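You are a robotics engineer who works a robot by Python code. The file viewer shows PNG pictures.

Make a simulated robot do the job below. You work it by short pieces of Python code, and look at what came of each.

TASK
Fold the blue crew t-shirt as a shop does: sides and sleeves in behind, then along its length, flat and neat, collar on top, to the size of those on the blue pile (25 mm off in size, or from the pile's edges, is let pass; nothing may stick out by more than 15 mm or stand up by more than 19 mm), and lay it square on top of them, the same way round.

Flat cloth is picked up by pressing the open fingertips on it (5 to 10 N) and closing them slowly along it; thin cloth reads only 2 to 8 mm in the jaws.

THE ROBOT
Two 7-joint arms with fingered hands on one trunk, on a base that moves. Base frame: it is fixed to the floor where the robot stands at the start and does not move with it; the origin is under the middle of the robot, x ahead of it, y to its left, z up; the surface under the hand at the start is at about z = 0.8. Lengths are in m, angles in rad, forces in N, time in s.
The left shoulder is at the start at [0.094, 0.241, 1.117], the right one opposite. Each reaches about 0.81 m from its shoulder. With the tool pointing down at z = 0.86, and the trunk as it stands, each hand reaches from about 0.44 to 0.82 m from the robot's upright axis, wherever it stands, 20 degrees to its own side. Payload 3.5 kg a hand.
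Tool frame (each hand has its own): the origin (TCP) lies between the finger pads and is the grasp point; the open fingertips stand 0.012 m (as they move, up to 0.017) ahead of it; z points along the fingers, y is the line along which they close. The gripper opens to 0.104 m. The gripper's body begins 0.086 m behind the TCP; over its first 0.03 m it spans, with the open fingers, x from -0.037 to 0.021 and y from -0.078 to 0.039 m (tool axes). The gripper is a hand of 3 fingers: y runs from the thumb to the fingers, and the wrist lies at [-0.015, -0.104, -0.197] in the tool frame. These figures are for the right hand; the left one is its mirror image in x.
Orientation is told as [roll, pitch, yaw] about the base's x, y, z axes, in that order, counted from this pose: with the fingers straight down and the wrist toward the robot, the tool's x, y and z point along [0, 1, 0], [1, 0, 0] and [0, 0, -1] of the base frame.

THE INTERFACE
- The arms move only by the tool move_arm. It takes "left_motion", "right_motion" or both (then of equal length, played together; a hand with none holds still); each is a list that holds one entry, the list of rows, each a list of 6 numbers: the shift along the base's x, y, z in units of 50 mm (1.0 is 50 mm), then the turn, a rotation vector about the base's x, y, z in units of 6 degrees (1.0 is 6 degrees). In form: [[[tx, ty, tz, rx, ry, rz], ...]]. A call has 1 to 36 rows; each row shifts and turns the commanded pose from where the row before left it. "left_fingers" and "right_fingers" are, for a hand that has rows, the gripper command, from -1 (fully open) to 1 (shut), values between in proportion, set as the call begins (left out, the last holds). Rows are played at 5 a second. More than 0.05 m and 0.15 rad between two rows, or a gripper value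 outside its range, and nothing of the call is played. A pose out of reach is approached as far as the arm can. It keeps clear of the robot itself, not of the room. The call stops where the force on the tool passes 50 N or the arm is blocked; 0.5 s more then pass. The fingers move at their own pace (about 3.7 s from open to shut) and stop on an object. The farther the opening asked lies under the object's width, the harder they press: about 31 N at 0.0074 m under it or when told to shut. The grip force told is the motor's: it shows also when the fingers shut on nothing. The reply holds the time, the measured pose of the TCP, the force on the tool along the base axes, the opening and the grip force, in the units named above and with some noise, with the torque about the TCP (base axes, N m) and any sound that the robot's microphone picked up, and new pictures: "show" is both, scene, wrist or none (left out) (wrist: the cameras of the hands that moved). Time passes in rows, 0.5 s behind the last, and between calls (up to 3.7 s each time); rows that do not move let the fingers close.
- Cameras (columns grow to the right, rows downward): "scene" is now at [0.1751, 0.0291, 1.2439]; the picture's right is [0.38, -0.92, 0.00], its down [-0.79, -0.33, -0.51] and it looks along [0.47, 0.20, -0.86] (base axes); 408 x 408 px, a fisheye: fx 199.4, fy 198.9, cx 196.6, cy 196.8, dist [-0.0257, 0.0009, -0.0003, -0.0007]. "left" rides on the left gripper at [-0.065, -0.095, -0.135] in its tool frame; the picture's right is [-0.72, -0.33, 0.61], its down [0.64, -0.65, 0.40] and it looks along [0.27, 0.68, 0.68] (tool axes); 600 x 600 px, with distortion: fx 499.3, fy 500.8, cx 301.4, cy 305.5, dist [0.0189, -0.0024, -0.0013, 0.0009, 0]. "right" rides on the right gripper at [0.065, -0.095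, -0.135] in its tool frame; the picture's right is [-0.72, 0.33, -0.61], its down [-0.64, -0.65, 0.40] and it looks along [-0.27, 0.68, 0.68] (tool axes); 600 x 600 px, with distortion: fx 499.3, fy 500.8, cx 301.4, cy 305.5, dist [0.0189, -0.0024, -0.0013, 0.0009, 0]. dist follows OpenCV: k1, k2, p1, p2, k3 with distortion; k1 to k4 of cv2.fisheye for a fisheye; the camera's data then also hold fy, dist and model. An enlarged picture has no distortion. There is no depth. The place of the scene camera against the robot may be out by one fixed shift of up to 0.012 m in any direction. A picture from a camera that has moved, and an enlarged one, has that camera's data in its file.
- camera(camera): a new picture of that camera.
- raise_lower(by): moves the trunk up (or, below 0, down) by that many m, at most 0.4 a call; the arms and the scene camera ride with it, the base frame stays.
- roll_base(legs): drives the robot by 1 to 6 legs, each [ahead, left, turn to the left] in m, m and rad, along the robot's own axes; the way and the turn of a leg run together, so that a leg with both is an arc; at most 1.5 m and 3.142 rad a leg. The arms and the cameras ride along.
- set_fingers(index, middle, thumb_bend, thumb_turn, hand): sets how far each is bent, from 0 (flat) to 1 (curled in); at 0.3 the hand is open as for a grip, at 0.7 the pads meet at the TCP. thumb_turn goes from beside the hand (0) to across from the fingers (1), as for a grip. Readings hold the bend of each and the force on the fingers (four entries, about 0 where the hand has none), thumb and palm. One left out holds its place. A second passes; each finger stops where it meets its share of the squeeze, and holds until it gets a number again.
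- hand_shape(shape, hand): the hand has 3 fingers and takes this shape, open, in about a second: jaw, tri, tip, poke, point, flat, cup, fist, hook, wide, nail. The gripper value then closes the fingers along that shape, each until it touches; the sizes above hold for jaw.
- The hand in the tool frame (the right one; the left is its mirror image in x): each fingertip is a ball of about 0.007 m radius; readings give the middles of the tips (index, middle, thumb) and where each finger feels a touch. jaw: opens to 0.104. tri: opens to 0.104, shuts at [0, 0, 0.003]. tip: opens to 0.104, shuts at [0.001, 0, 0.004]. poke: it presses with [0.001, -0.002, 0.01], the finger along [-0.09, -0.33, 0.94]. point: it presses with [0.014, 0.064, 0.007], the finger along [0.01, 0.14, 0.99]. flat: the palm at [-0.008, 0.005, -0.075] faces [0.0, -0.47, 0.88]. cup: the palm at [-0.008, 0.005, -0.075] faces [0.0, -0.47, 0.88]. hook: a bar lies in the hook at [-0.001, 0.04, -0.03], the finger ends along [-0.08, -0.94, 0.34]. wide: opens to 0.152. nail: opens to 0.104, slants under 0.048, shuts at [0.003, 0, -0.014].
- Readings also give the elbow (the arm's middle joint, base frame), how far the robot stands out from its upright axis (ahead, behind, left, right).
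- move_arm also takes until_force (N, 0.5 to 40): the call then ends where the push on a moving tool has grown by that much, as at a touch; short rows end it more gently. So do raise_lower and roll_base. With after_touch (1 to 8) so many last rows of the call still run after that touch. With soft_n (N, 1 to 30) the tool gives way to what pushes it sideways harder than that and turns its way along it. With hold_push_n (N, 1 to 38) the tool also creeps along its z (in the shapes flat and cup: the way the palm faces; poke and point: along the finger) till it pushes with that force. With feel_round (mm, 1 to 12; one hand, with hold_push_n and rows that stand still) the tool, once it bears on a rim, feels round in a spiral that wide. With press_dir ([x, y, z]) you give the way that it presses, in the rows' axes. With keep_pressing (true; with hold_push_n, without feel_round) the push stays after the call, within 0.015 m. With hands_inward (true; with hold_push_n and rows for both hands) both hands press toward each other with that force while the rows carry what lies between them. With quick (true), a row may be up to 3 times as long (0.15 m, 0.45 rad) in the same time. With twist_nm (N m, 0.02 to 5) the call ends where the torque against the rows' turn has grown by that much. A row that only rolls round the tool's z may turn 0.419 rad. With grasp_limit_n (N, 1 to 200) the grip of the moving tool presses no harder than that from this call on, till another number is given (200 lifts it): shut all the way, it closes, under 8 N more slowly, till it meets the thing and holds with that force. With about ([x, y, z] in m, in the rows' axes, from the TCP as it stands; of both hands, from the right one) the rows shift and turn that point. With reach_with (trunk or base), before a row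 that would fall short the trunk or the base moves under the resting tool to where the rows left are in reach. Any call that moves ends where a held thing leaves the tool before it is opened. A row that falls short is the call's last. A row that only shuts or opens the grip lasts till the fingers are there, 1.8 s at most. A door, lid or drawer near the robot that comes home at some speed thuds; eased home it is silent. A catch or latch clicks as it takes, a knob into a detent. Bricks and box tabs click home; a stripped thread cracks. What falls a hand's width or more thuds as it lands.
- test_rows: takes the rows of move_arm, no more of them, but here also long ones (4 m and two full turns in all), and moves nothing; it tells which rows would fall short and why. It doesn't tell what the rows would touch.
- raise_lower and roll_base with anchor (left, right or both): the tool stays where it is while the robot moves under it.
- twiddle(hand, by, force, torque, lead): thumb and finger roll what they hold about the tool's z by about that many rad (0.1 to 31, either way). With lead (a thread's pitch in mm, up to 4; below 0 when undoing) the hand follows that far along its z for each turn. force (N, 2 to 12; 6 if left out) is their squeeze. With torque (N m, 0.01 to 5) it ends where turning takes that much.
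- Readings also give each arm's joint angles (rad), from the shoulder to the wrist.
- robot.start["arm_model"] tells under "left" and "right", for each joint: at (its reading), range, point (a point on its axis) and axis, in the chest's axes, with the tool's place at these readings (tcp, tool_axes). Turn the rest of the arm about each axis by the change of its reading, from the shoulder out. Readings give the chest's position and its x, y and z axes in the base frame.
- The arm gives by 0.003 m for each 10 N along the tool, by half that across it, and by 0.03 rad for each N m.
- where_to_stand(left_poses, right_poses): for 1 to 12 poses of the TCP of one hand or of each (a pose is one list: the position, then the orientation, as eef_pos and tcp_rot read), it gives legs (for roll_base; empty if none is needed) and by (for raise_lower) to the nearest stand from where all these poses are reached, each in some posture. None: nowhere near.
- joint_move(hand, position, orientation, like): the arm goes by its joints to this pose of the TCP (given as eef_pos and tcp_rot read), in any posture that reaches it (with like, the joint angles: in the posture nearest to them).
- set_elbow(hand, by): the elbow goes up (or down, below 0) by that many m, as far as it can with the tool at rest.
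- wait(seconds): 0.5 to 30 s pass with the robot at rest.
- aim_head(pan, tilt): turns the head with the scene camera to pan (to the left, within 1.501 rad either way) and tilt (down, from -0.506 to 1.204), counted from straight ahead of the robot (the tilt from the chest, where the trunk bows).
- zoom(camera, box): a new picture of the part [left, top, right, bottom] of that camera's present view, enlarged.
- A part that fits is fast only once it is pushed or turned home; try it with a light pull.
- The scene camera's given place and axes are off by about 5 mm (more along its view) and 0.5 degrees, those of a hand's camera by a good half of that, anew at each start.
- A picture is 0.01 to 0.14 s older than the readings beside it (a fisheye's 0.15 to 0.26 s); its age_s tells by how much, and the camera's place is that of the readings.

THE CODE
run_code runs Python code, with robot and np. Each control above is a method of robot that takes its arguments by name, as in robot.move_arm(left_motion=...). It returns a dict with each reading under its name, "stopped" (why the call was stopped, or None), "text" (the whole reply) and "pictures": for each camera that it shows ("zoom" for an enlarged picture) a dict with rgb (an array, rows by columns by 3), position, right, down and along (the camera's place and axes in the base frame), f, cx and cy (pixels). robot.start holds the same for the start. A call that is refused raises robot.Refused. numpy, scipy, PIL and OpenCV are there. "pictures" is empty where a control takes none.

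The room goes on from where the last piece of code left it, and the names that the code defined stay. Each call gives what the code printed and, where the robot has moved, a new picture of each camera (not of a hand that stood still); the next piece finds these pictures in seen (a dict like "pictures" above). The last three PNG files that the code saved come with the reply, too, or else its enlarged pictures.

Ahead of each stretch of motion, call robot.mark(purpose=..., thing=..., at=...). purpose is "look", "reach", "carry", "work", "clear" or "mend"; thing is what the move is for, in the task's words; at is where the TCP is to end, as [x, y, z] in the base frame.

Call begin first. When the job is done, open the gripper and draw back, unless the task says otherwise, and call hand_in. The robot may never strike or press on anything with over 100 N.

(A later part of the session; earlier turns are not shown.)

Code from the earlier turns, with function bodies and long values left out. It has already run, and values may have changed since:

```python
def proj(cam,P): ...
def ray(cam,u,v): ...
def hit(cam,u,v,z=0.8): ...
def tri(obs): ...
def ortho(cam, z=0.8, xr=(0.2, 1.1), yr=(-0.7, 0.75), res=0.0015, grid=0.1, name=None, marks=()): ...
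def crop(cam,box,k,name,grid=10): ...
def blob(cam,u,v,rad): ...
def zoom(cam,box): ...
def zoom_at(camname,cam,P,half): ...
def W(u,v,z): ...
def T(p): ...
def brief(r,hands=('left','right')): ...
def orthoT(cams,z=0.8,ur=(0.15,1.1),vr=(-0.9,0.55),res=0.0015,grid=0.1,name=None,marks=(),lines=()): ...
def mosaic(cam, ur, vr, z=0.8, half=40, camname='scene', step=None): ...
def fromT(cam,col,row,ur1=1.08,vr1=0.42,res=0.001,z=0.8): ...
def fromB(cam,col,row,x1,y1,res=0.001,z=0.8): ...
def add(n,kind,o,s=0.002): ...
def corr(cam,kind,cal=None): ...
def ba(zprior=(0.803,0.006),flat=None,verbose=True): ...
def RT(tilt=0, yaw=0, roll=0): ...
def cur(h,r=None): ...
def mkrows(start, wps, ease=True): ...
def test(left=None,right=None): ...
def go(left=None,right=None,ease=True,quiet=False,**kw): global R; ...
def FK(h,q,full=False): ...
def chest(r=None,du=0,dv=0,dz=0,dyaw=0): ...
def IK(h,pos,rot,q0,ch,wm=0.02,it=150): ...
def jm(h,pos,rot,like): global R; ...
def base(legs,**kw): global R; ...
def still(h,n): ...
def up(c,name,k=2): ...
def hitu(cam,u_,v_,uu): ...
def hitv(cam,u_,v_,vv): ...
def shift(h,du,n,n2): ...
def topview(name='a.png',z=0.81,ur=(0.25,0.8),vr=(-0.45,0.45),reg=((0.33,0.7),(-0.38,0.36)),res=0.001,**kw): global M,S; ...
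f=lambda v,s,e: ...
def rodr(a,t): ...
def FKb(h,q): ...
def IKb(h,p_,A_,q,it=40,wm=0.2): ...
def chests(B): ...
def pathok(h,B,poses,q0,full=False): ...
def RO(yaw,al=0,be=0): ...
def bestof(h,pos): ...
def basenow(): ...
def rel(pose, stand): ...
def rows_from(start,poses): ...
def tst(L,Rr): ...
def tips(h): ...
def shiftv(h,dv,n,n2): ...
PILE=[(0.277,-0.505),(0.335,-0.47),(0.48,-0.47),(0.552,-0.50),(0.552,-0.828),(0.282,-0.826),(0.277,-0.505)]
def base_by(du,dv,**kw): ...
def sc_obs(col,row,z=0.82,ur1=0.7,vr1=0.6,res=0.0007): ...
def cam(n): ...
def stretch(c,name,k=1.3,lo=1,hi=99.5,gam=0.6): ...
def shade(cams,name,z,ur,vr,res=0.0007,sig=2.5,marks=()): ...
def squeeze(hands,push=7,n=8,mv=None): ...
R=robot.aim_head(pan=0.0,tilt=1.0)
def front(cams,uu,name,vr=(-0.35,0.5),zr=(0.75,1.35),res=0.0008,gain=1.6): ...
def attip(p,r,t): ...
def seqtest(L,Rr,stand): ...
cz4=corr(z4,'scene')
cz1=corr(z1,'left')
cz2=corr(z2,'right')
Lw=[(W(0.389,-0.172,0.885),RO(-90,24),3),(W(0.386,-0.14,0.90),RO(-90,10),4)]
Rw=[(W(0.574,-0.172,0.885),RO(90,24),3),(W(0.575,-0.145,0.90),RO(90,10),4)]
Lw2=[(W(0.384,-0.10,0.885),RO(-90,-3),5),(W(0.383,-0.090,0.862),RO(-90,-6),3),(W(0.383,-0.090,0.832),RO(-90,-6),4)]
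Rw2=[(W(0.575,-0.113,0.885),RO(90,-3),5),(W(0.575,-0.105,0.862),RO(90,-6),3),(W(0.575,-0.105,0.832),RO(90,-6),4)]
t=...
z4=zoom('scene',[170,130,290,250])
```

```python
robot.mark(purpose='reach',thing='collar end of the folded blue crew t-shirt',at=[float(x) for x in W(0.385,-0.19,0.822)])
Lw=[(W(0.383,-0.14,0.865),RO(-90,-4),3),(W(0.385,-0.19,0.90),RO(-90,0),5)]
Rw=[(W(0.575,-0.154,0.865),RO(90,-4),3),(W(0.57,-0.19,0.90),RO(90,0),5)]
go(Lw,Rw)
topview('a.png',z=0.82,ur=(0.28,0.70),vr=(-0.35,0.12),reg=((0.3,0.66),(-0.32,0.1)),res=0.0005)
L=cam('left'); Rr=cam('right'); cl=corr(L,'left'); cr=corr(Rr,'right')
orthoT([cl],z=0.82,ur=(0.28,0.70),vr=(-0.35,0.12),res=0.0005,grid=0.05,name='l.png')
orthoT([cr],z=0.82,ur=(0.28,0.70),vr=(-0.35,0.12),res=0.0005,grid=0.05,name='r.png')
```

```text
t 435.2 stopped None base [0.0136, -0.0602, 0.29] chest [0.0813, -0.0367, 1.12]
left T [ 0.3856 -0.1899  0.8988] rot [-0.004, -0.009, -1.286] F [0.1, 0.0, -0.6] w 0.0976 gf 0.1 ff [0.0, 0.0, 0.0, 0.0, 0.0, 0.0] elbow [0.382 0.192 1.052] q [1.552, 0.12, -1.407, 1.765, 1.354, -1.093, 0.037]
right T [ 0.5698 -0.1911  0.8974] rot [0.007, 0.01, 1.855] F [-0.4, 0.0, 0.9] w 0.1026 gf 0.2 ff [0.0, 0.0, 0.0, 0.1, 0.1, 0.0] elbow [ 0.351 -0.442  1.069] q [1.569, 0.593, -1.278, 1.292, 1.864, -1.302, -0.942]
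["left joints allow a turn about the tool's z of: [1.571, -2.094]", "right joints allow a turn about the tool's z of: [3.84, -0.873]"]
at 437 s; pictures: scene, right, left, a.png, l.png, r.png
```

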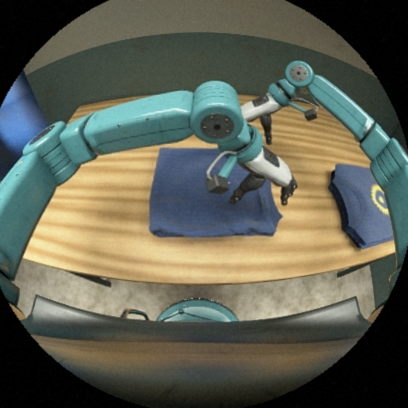

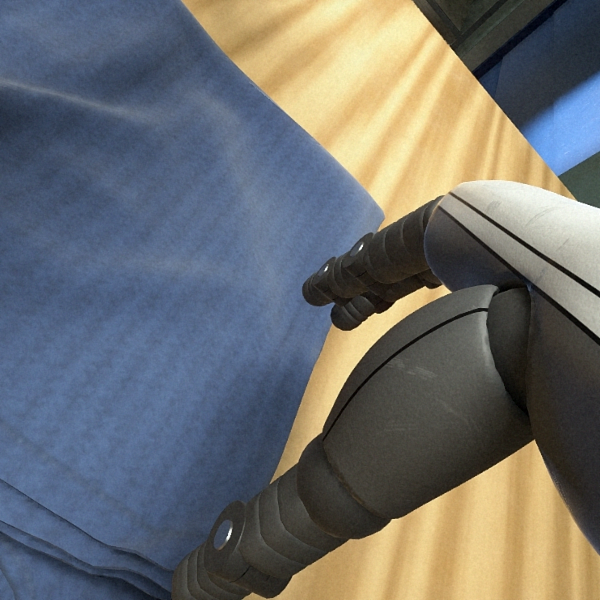

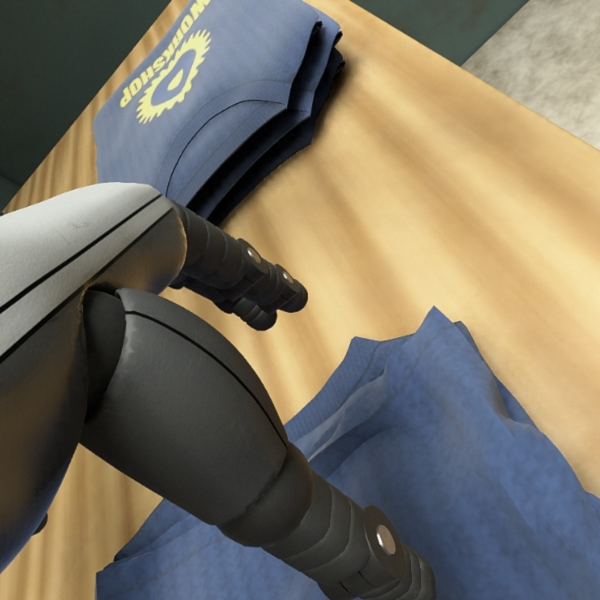

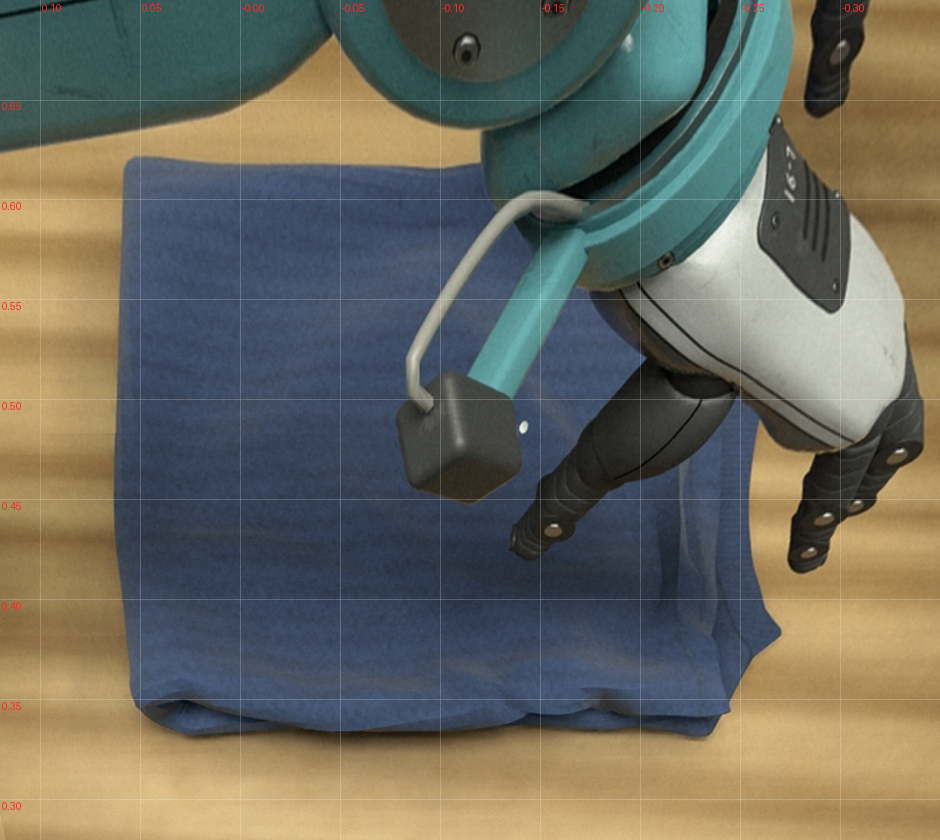

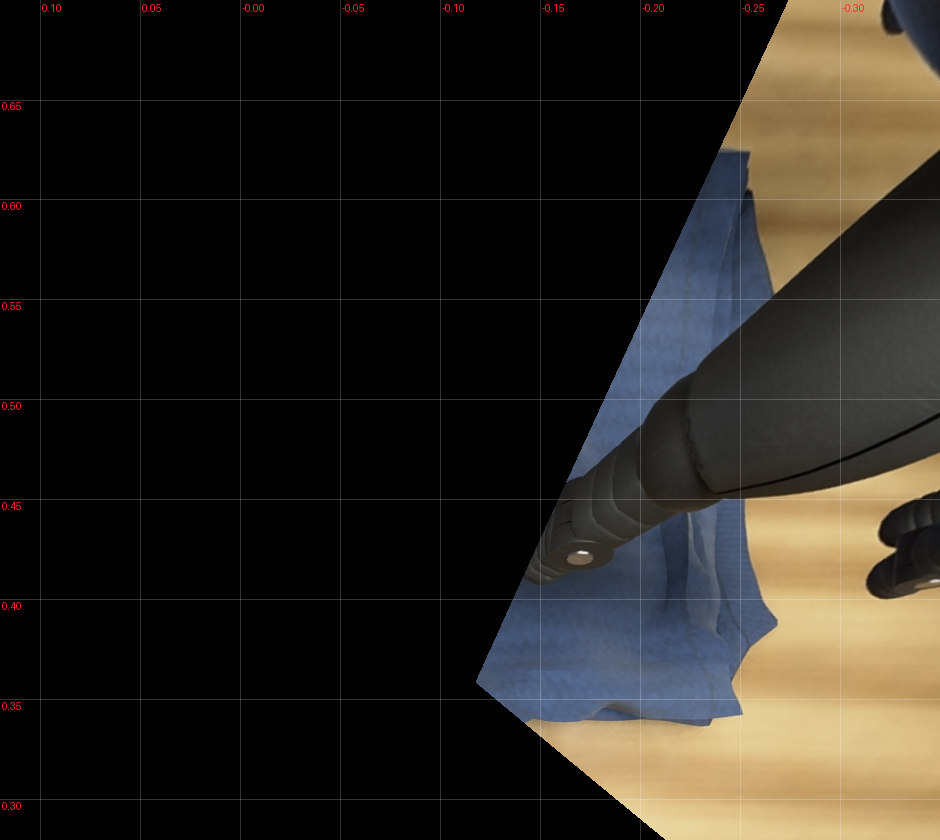

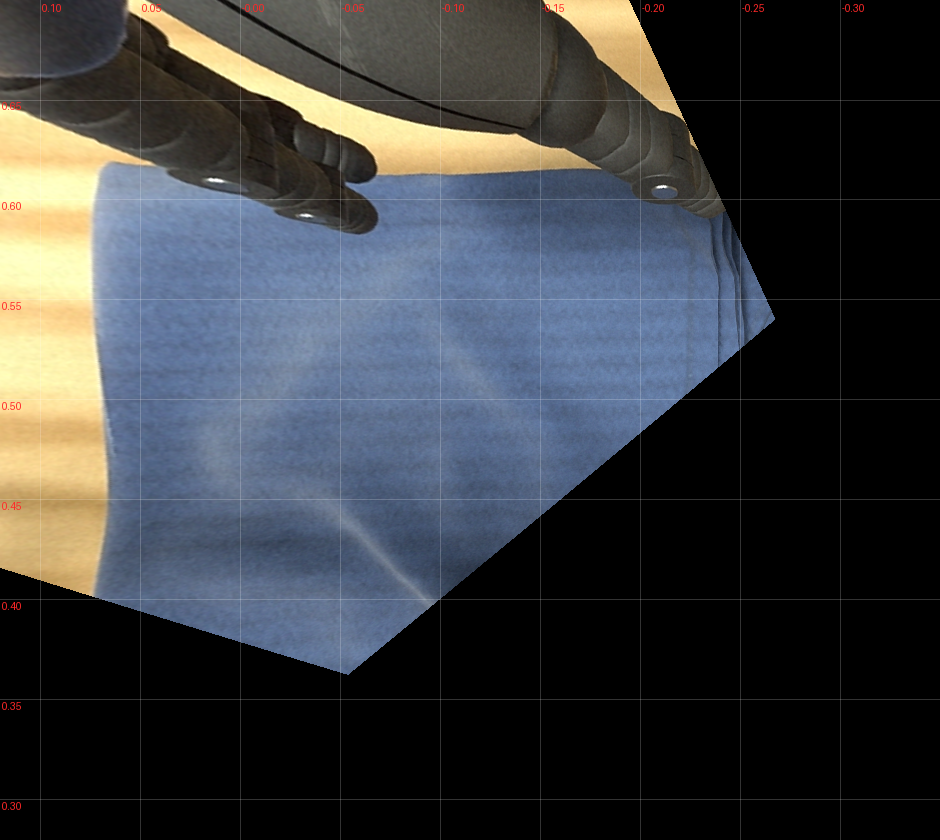

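```python
z1=zoom('left',[240,280,560,600]); up(z1,'z1.png',1)
z4=zoom('scene',[135,180,295,250]); up(z4,'z4.png',2)
def pair(v,z,al,un=0.314,uf=0.514,be=0): return (W(un,v,z),RO(-90,al,0)),(W(uf,v,z),RO(90,al,be))
for st in [(-0.06,-0.60,0),(-0.06,-0.63,0),(-0.06,-0.66,0),(-0.06,-0.69,0)]:
    seq=[pair(st[1]-0.05,1.13,0),pair(-0.82,1.13,5),pair(-0.81,1.08,0),pair(-0.72,1.03,-10),pair(-0.62,0.95,-22),pair(-0.575,0.89,-30),pair(-0.64,0.90,6),pair(-0.58,0.86,6),pair(-0.52,0.87,10)]
    print(st,seqtest([s[0] for s in seq],[s[1] for s in seq],st))
```

```text
(-0.06, -0.6, 0) every row is in reach
(-0.06, -0.63, 0) every row is in reach
(-0.06, -0.66, 0) right hand would fall short: row 6 (row 6: joint 2 at its end (1 is at the shoulder); short by 0.026 m and 0.052 rad; another posture of the arm reaches the last pose; wi
(-0.06, -0.69, 0) right hand would fall short: row 6, 7 (row 6: joint 2 at its end (1 is at the shoulder); short by 0.06 m and 0.105 rad; the last pose is in reach with the trunk moved by
at 441 s; pictures: scene, z1.png, z4.png
```

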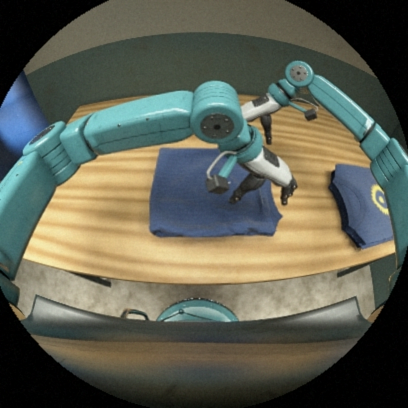

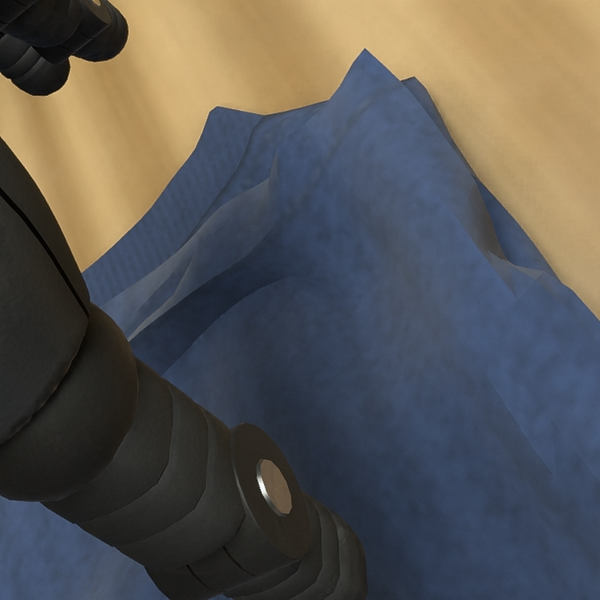

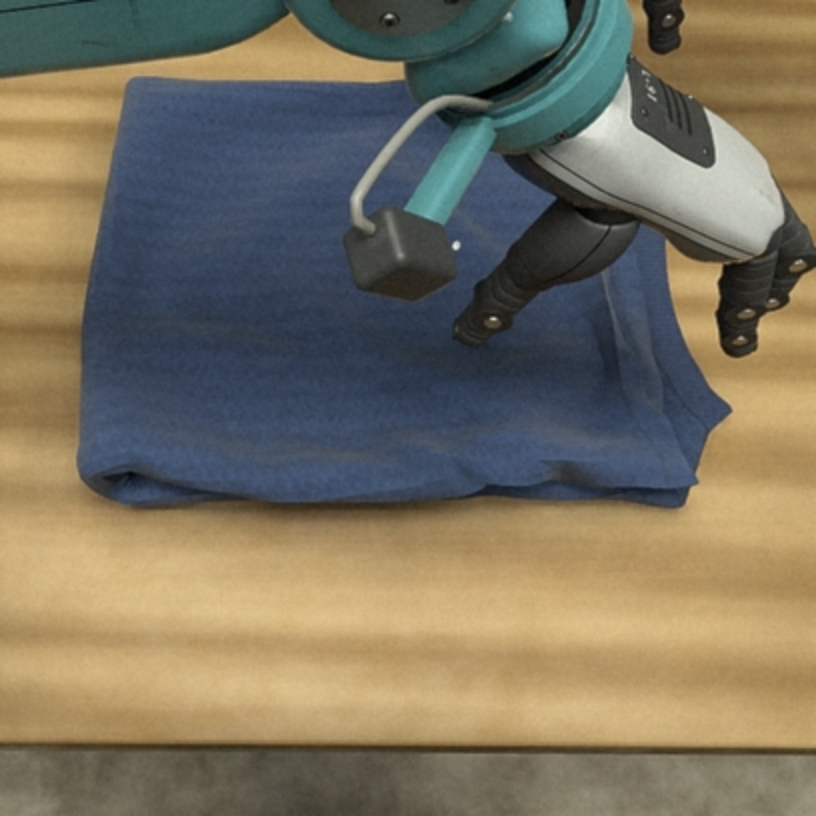

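```python
go([(W(0.376,-0.189,0.86),RO(-90),4),(W(0.376,-0.189,0.828),RO(-90),4)],[(W(0.573,-0.192,0.86),RO(90),4),(W(0.573,-0.192,0.828),RO(90),4)],left_fingers=-0.32,right_fingers=-0.32,quiet=True)
go(still('left',8),still('right',8),hold_push_n=9)
print(tips('left'),tips('right'))
z4=zoom('scene',[190,130,300,245]); up(z4,'z4.png',2)
```

```text
t 446.6 stopped None base [0.0136, -0.0602, 0.29] chest [0.0807, -0.0369, 1.1194]
left T [ 0.3761 -0.1895  0.8193] rot [0.0, -0.009, -1.286] F [0.1, 0.0, 8.5] w 0.07 gf 0.3 ff [0.0, 0.0, 0.0, 0.1, 0.1, 0.0] elbow [0.37  0.196 1.011] q [1.422, 0.133, -1.531, 1.745, 1.208, -0.969, 0.023]
right T [ 0.5736 -0.1923  0.8199] rot [0.0, 0.002, 1.854] F [1.0, -0.7, 9.4] w 0.0712 gf 1.3 ff [0.1, 0.1, 0.1, 0.0, 0.0, 0.1] elbow [ 0.347 -0.435  1.034] q [1.449, 0.565, -1.319, 1.21, 1.841, -1.185, -1.07]
["left joints allow a turn about the tool's z of: [1.571, -2.094]", "right joints allow a turn about the tool's z of: [3.665, -0.698]"]
[array([ 0.36974917, -0.23073239,  0.81447101]), array([ 0.38664914, -0.2306155 ,  0.81577005]), array([ 0.3757236 , -0.14761412,  0.81592303])] [array([ 0.56773112, -0.15141456,  0.81601821]), array([ 0.58493084, -0.15163687,  0.81591861]), array([ 0.57332317, -0.23541925,  0.81738621])]
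at 447 s; pictures: scene, right, left, z4.png
```

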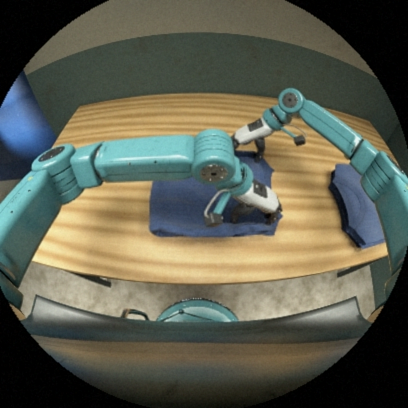

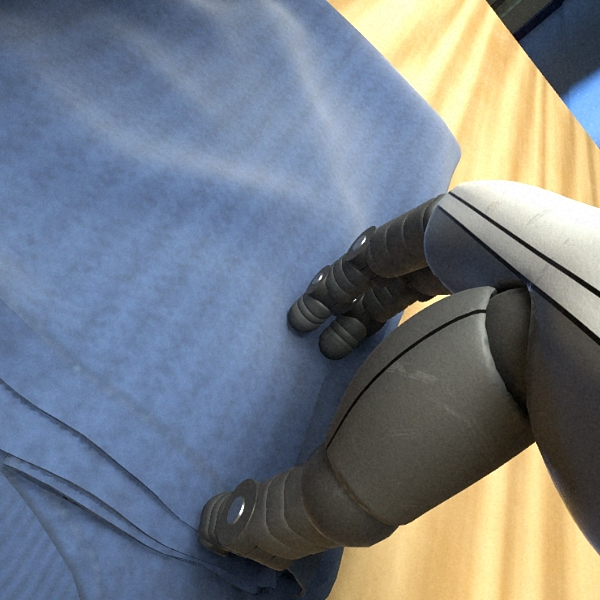

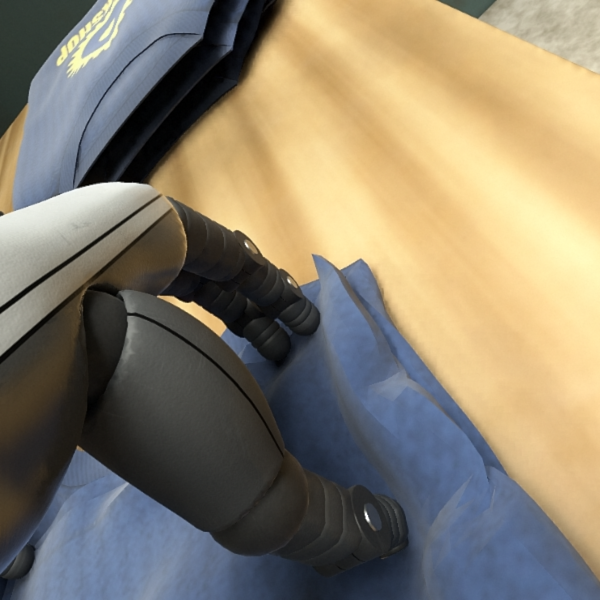

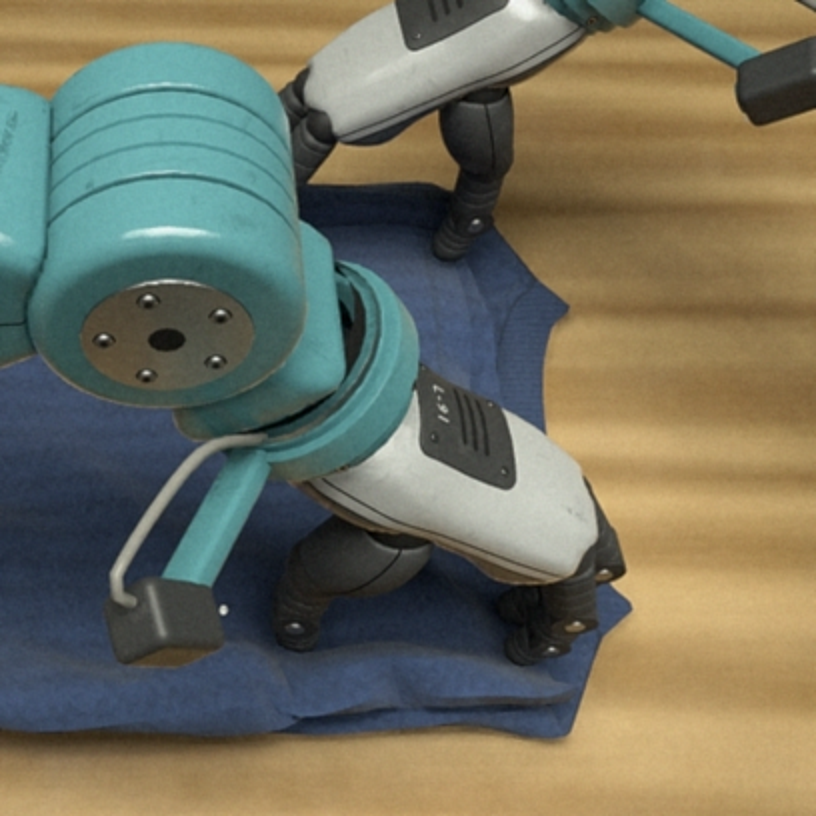

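```python
squeeze(['left','right'],push=9,mv={'left':shiftv('left',0.008,10,5),'right':shiftv('right',0.008,10,5)})
z4=zoom('scene',[190,130,300,245]); up(z4,'z4.png',2)
```

```text
t 454.8 stopped None base [0.0136, -0.0602, 0.29] chest [0.0805, -0.0372, 1.1194]
left T [ 0.3765 -0.1826  0.8215] rot [0.0, -0.014, -1.288] F [1.5, -2.2, 9.2] w 0.0 gf 30.5 ff [0.0, 0.0, 0.0, 0.0, 0.1, 0.0] elbow [0.37  0.203 1.011] q [1.422, 0.159, -1.524, 1.768, 1.213, -0.967, 0.016]
right T [ 0.5731 -0.185   0.8217] rot [0.003, 0.012, 1.857] F [0.4, -2.8, 9.2] w 0.0065 gf 30.7 ff [0.1, 0.0, 0.0, 0.1, 0.0, 0.0] elbow [ 0.351 -0.43   1.035] q [1.456, 0.546, -1.321, 1.208, 1.829, -1.192, -1.049]
["left joints allow a turn about the tool's z of: [1.571, -2.269]", "right joints allow a turn about the tool's z of: [3.665, -0.698]"]
left [[-0.0057, -0.002, 0.0019], [0.0115, -0.0016, 0.0041], [-0.0006, -0.0251, 0.0036]]
right [[0.0067, 0.01, 0.0044], [-0.0135, 0.0096, 0.0045], [0.0012, -0.0113, 0.0022]]
at 455 s; pictures: scene, right, left, z4.png
```

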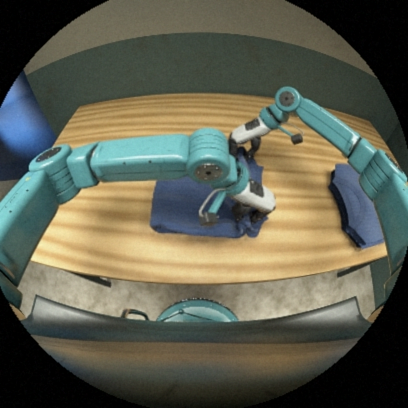

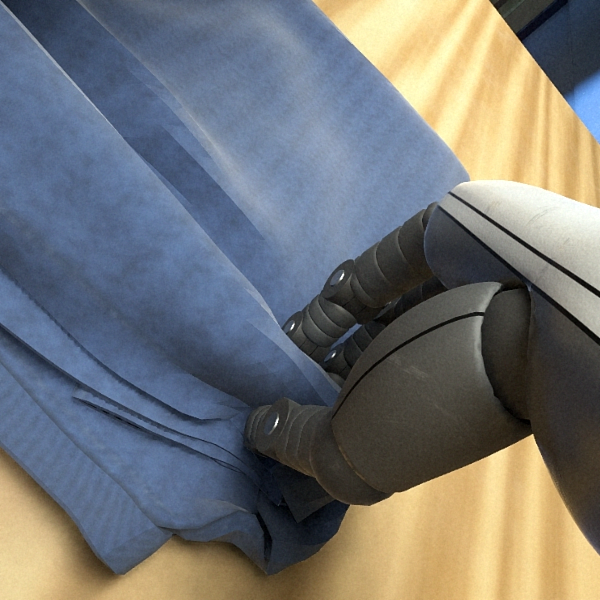

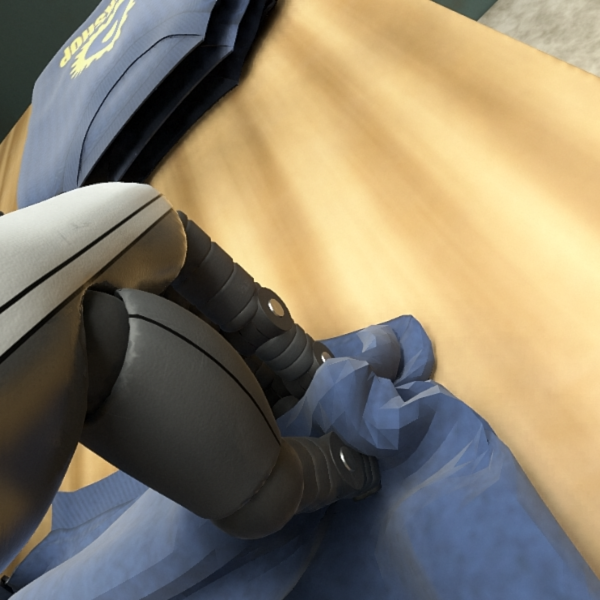

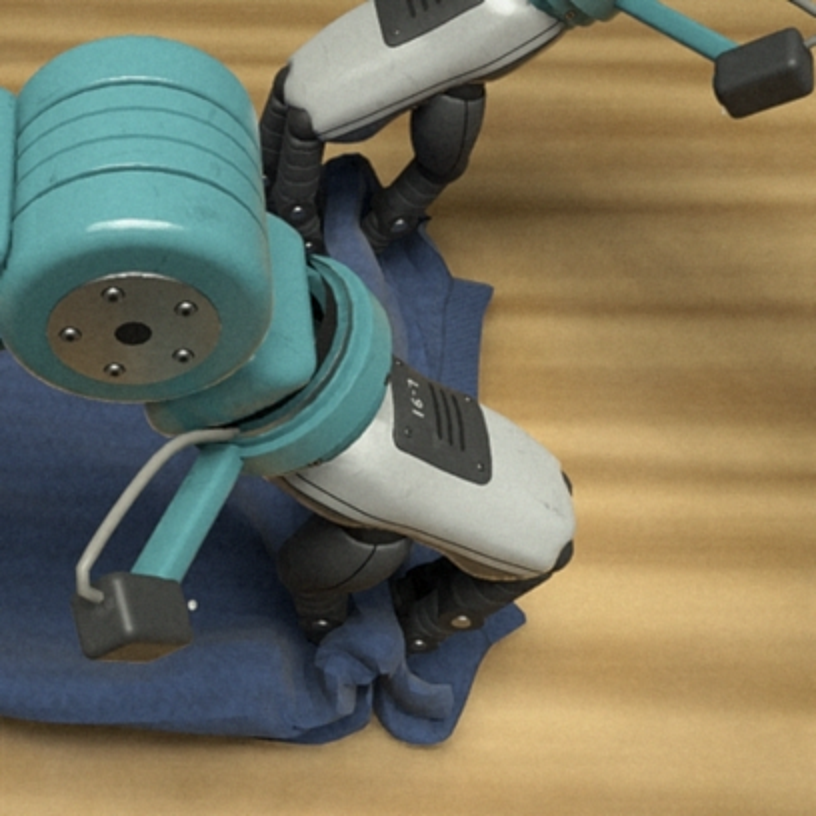

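```python
robot.mark(purpose='carry',thing='folded blue crew t-shirt',at=[float(x) for x in W(0.314,-0.575,0.89)])
Lw=[(W(0.376,-0.176,0.87),RO(-90),4),(W(0.3755,-0.165,0.93),RO(-90),4)]
Rw=[(W(0.5735,-0.178,0.87),RO(90),4),(W(0.5745,-0.165,0.93),RO(90),4)]
go(Lw,Rw)
print(R['left_fingertips'],R['right_fingertips'])
z4=zoom('scene',[140,110,310,260]); up(z4,'z4.png',2)
```

```text
t 456.9 stopped None base [0.0136, -0.0602, 0.29] chest [0.0815, -0.0367, 1.1197]
left T [ 0.3752 -0.1631  0.9249] rot [-0.002, 0.009, -1.288] F [0.4, 0.6, -0.1] w 0.0 gf 31.1 ff [0.0, 0.0, 0.0, 0.1, 0.0, 0.0] elbow [0.383 0.214 1.067] q [1.597, 0.19, -1.363, 1.876, 1.401, -1.152, 0.08]
right T [ 0.5739 -0.1651  0.9254] rot [0.005, -0.002, 1.859] F [-0.3, -0.4, -0.4] w 0.0055 gf 31.0 ff [0.1, 0.0, 0.1, 0.0, 0.0, 0.0] elbow [ 0.362 -0.427  1.082] q [1.627, 0.532, -1.276, 1.264, 1.878, -1.318, -0.894]
["left joints allow a turn about the tool's z of: [1.92, -2.443]", "right joints allow a turn about the tool's z of: [3.665, -0.873]"]
[[-0.0057, -0.0026, 0.0018], [0.0115, -0.0016, 0.0041], [-0.0006, -0.0251, 0.0036]] [[0.0067, 0.01, 0.0044], [-0.0132, 0.0087, 0.0034], [0.0012, -0.0113, 0.0022]]
at 457 s; pictures: scene, right, left, z4.png
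```

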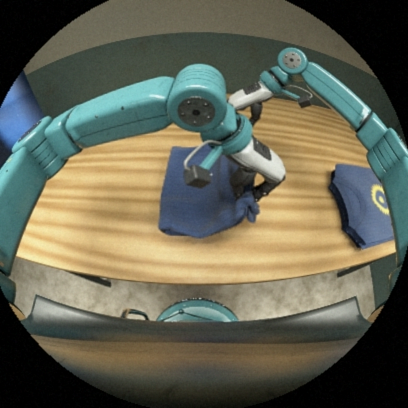

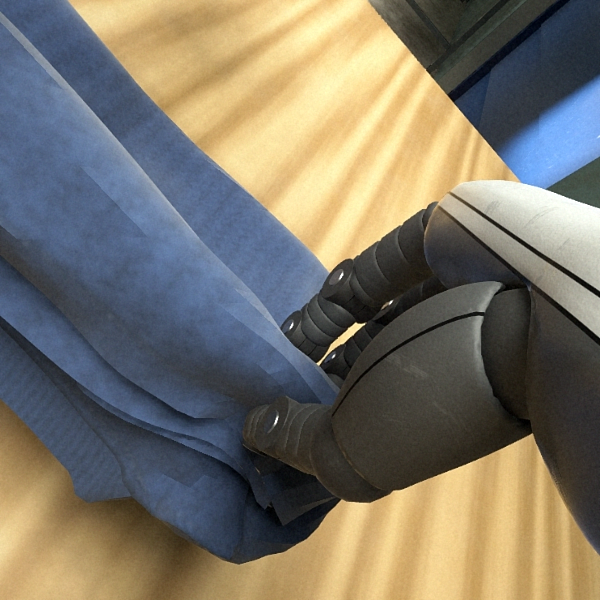

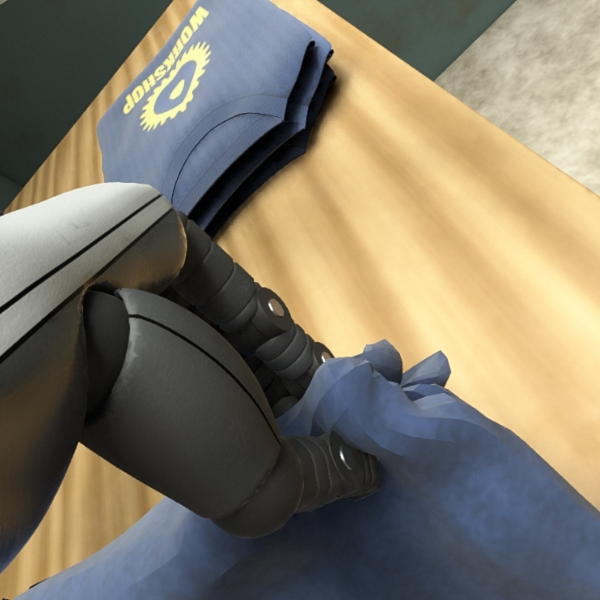

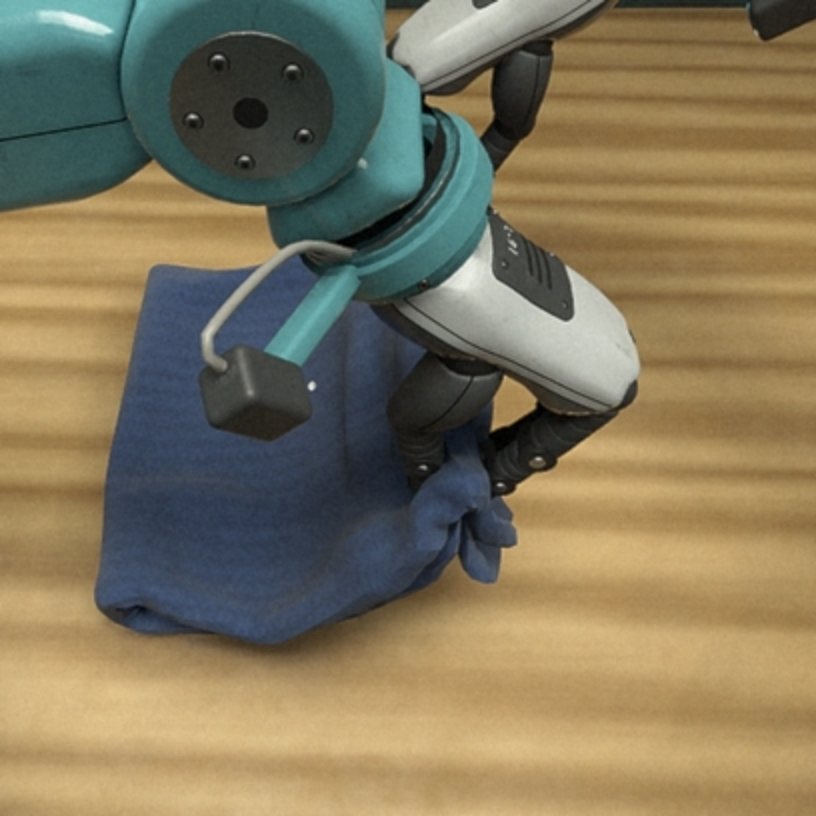

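```python
Lw=[(W(0.375,-0.135,1.02),RO(-90),6),(W(0.375,-0.12,1.08),RO(-90),5),(W(0.375,-0.125,1.13),RO(-90),5)]
Rw=[(W(0.575,-0.135,1.02),RO(90),6),(W(0.575,-0.12,1.08),RO(90),5),(W(0.575,-0.125,1.13),RO(90),5)]
t=tst([w[:2] for w in Lw],[w[:2] for w in Rw]); print(t)
if 'every row' in t:
    go(Lw,Rw)
    print(T(R['left_ft_force']),T(R['right_ft_force']))
    z4=zoom('scene',[150,60,330,260]); up(z4,'z4.png',2)
```

```text
every row is in reach
t 461.5 stopped None base [0.0136, -0.0602, 0.29] chest [0.0815, -0.0366, 1.1197]
left T [ 0.3749 -0.1224  1.1248] rot [-0.002, 0.009, -1.29] F [0.1, 0.1, -0.8] w 0.0 gf 30.4 ff [0.0, 0.1, 0.1, 0.0, 0.1, 0.0] elbow [0.38 0.22 1.18] q [1.946, 0.201, -1.047, 1.728, 1.815, -1.447, 0.059]
right T [ 0.5743 -0.1252  1.1254] rot [0.005, -0.004, 1.859] F [-0.5, 0.0, -1.4] w 0.0055 gf 31.1 ff [0.1, 0.1, 0.1, 0.1, 0.1, 0.0] elbow [ 0.376 -0.356  1.193] q [2.007, 0.283, -1.178, 0.902, 1.97, -1.634, -0.784]
["left joints allow a turn about the tool's z of: [1.571, -2.967]", "right joints allow a turn about the tool's z of: [2.967, -0.349]"]
[ 0.1240472   0.06791386 -0.8       ] [-0.47990265  0.14033335 -1.4       ]
at 462 s; pictures: scene, right, left, z4.png
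```

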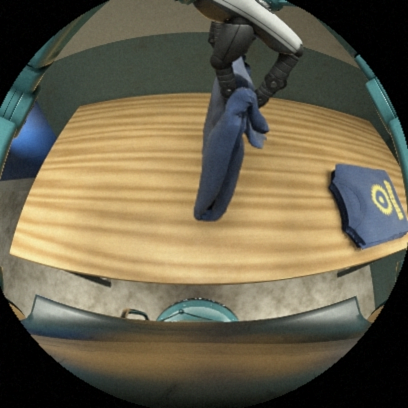

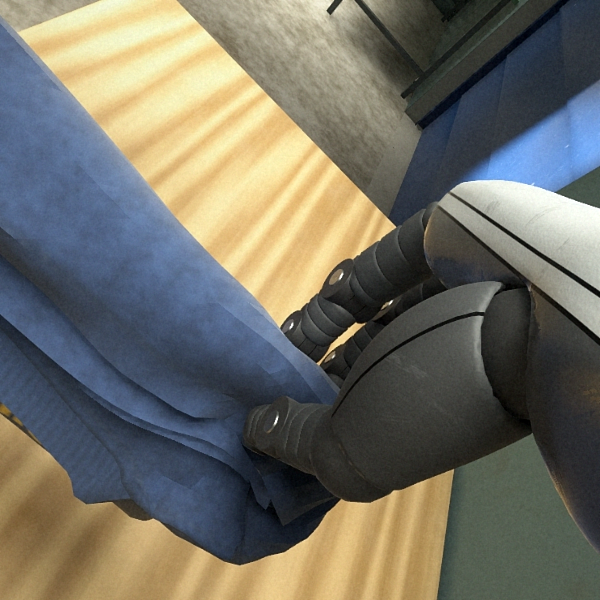

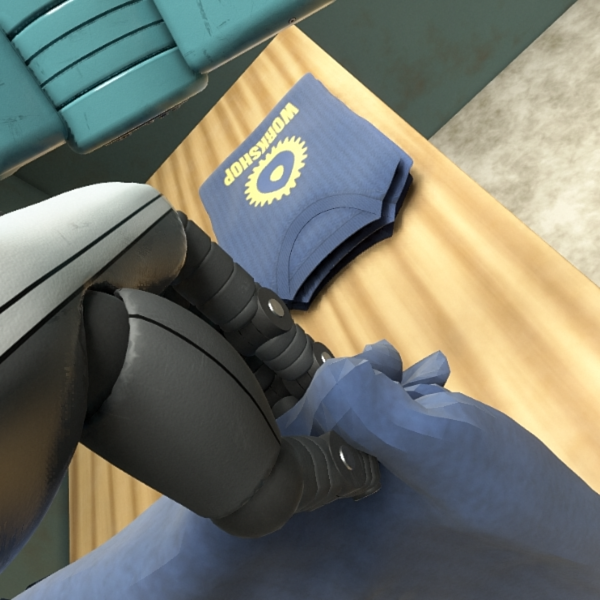

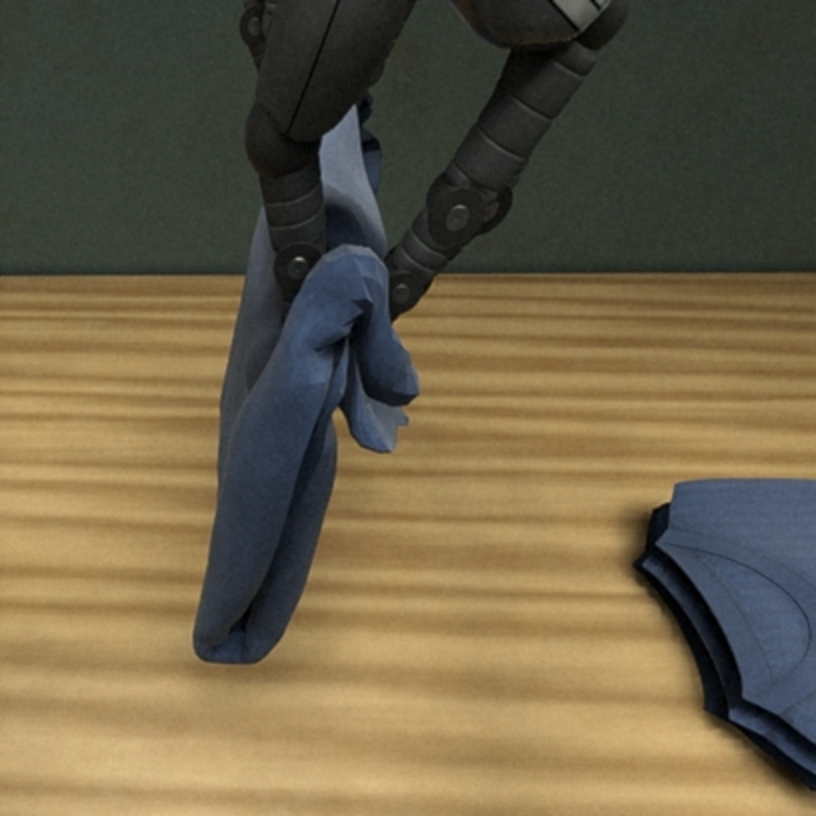

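```python
cz4=corr(z4,'scene')
for uu in (0.325,0.335,0.35): print(uu,T(hitu(cz4,115,331,uu)).round(3),T(hitu(cz4,98,325,uu)).round(3),T(hitu(cz4,135,325,uu)).round(3))
zb=T(hitu(cz4,115,331,0.345))[2]
if zb>0.868:
    b,hd=basenow(); tb=T(b)
    base_by(-0.064-tb[0],-0.612-tb[1],square=True,until_force=20)
    b,hd=basenow(); print(T(b),np.degrees(hd))
    S=cam('scene'); up(S,'s.png',2)
```

```text
0.325 [ 0.325 -0.076  0.925] [ 0.325 -0.055  0.941] [ 0.325 -0.099  0.941]
0.335 [ 0.335 -0.077  0.904] [ 0.335 -0.054  0.922] [ 0.335 -0.101  0.922]
0.35 [ 0.35  -0.078  0.873] [ 0.35  -0.054  0.892] [ 0.35  -0.105  0.892]
t 473.4 stopped None base [0.1059, -0.5973, 0.284] chest [0.1769, -0.5748, 1.1197]
left T [ 0.3152 -0.6674  1.1246] rot [-0.002, 0.009, -1.293] F [0.4, 0.4, -1.1] w 0.0 gf 31.1 ff [0.0, 0.1, 0.1, 0.0, 0.1, 0.1] elbow [ 0.322 -0.325  1.179] q [1.946, 0.201, -1.047, 1.73, 1.815, -1.447, 0.061]
right T [ 0.5151 -0.6706  1.1252] rot [0.005, -0.002, 1.854] F [-1.3, -0.7, -0.4] w 0.0054 gf 30.9 ff [0.1, 0.1, 0.0, 0.1, 0.0, 0.1] elbow [ 0.315 -0.9    1.193] q [2.007, 0.279, -1.178, 0.899, 1.969, -1.634, -0.785]
[-0.06553766 -0.60138817  0.        ] 16.332630011458004
at 474 s; pictures: scene, right, left, s.png
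```

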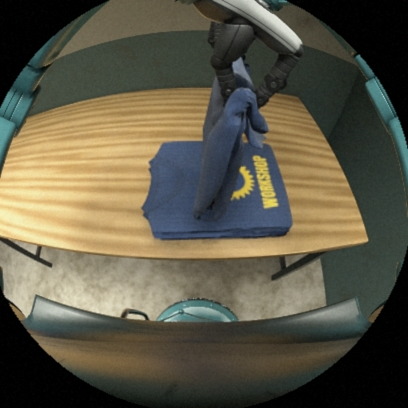

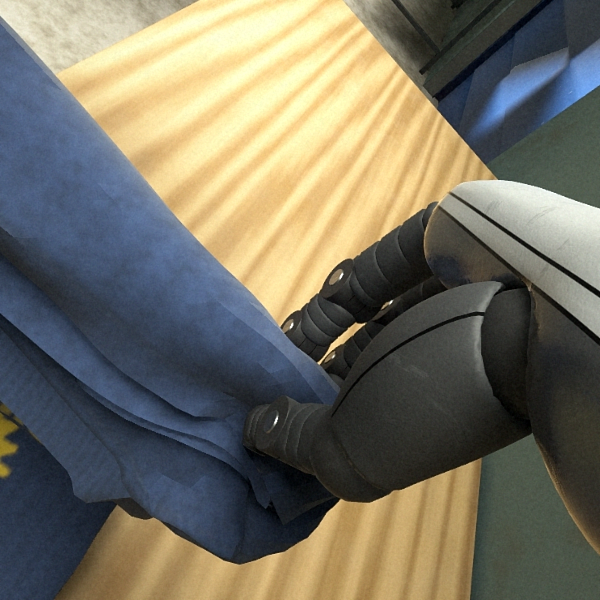

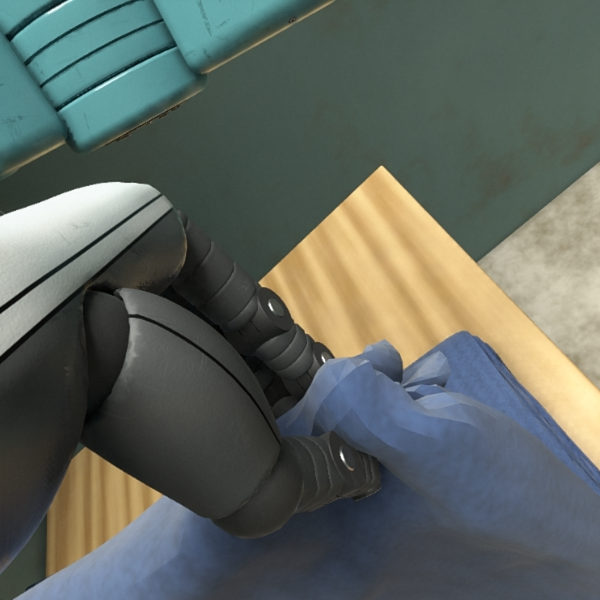

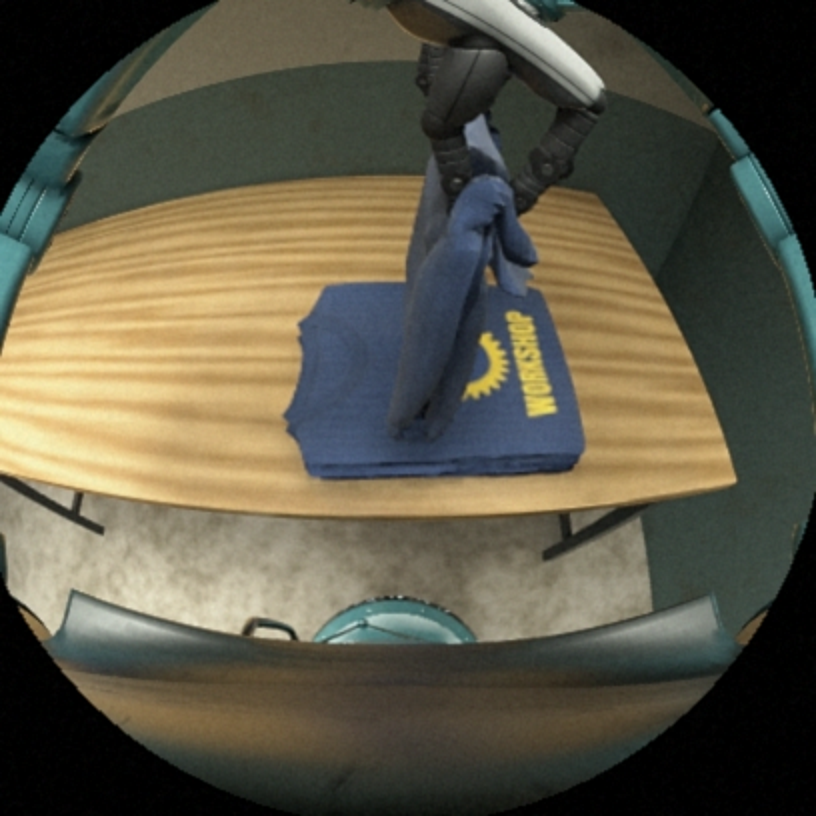

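```python
topview('a.png',z=0.848,ur=(0.2,0.65),vr=(-0.92,-0.38),reg=((0.25,0.58),(-0.86,-0.44)),res=0.0006,lines=[PILE])
a,b_=pair(-0.84,1.125,-12,0.314,0.514)
seq=[pair(-0.84,1.125,-12),pair(-0.83,1.085,-12),pair(-0.72,1.05,-18),pair(-0.62,0.96,-26),pair(-0.575,0.895,-32)]
t=tst([s[0] for s in seq],[s[1] for s in seq]); print(t)
if 'every row' in t:
    go([(*a,14),(*a,4)],[(*b_,14),(*b_,4)])
    z4=zoom('scene',[215,70,385,260]); up(z4,'z4.png',2)
```

```text
every row is in reach
t 477.6 stopped None base [0.106, -0.5973, 0.284] chest [0.1774, -0.575, 1.1189]
left T [ 0.314  -0.8401  1.1246] rot [0.0, -0.208, -1.288] F [0.9, 0.8, -1.0] w 0.0 gf 31.2 ff [0.0, 0.0, 0.1, 0.0, 0.0, 0.0] elbow [ 0.302 -0.428  1.226] q [2.147, -0.129, -1.36, 1.365, 1.906, -0.939, -0.005]
right T [ 0.5136 -0.8402  1.1248] rot [-0.002, 0.208, 1.854] F [-0.4, 1.0, -1.5] w 0.0043 gf 31.4 ff [0.0, 0.0, 0.0, 0.0, 0.0, 0.0] elbow [ 0.291 -0.963  1.204] q [2.075, 0.503, -1.253, 0.86, 1.897, -1.888, -1.021]
["left joints allow a turn about the tool's z of: [0.698, -1.571]", "right joints allow a turn about the tool's z of: [3.316, -0.175]"]
at 478 s; pictures: scene, right, left, a.png, z4.png
```

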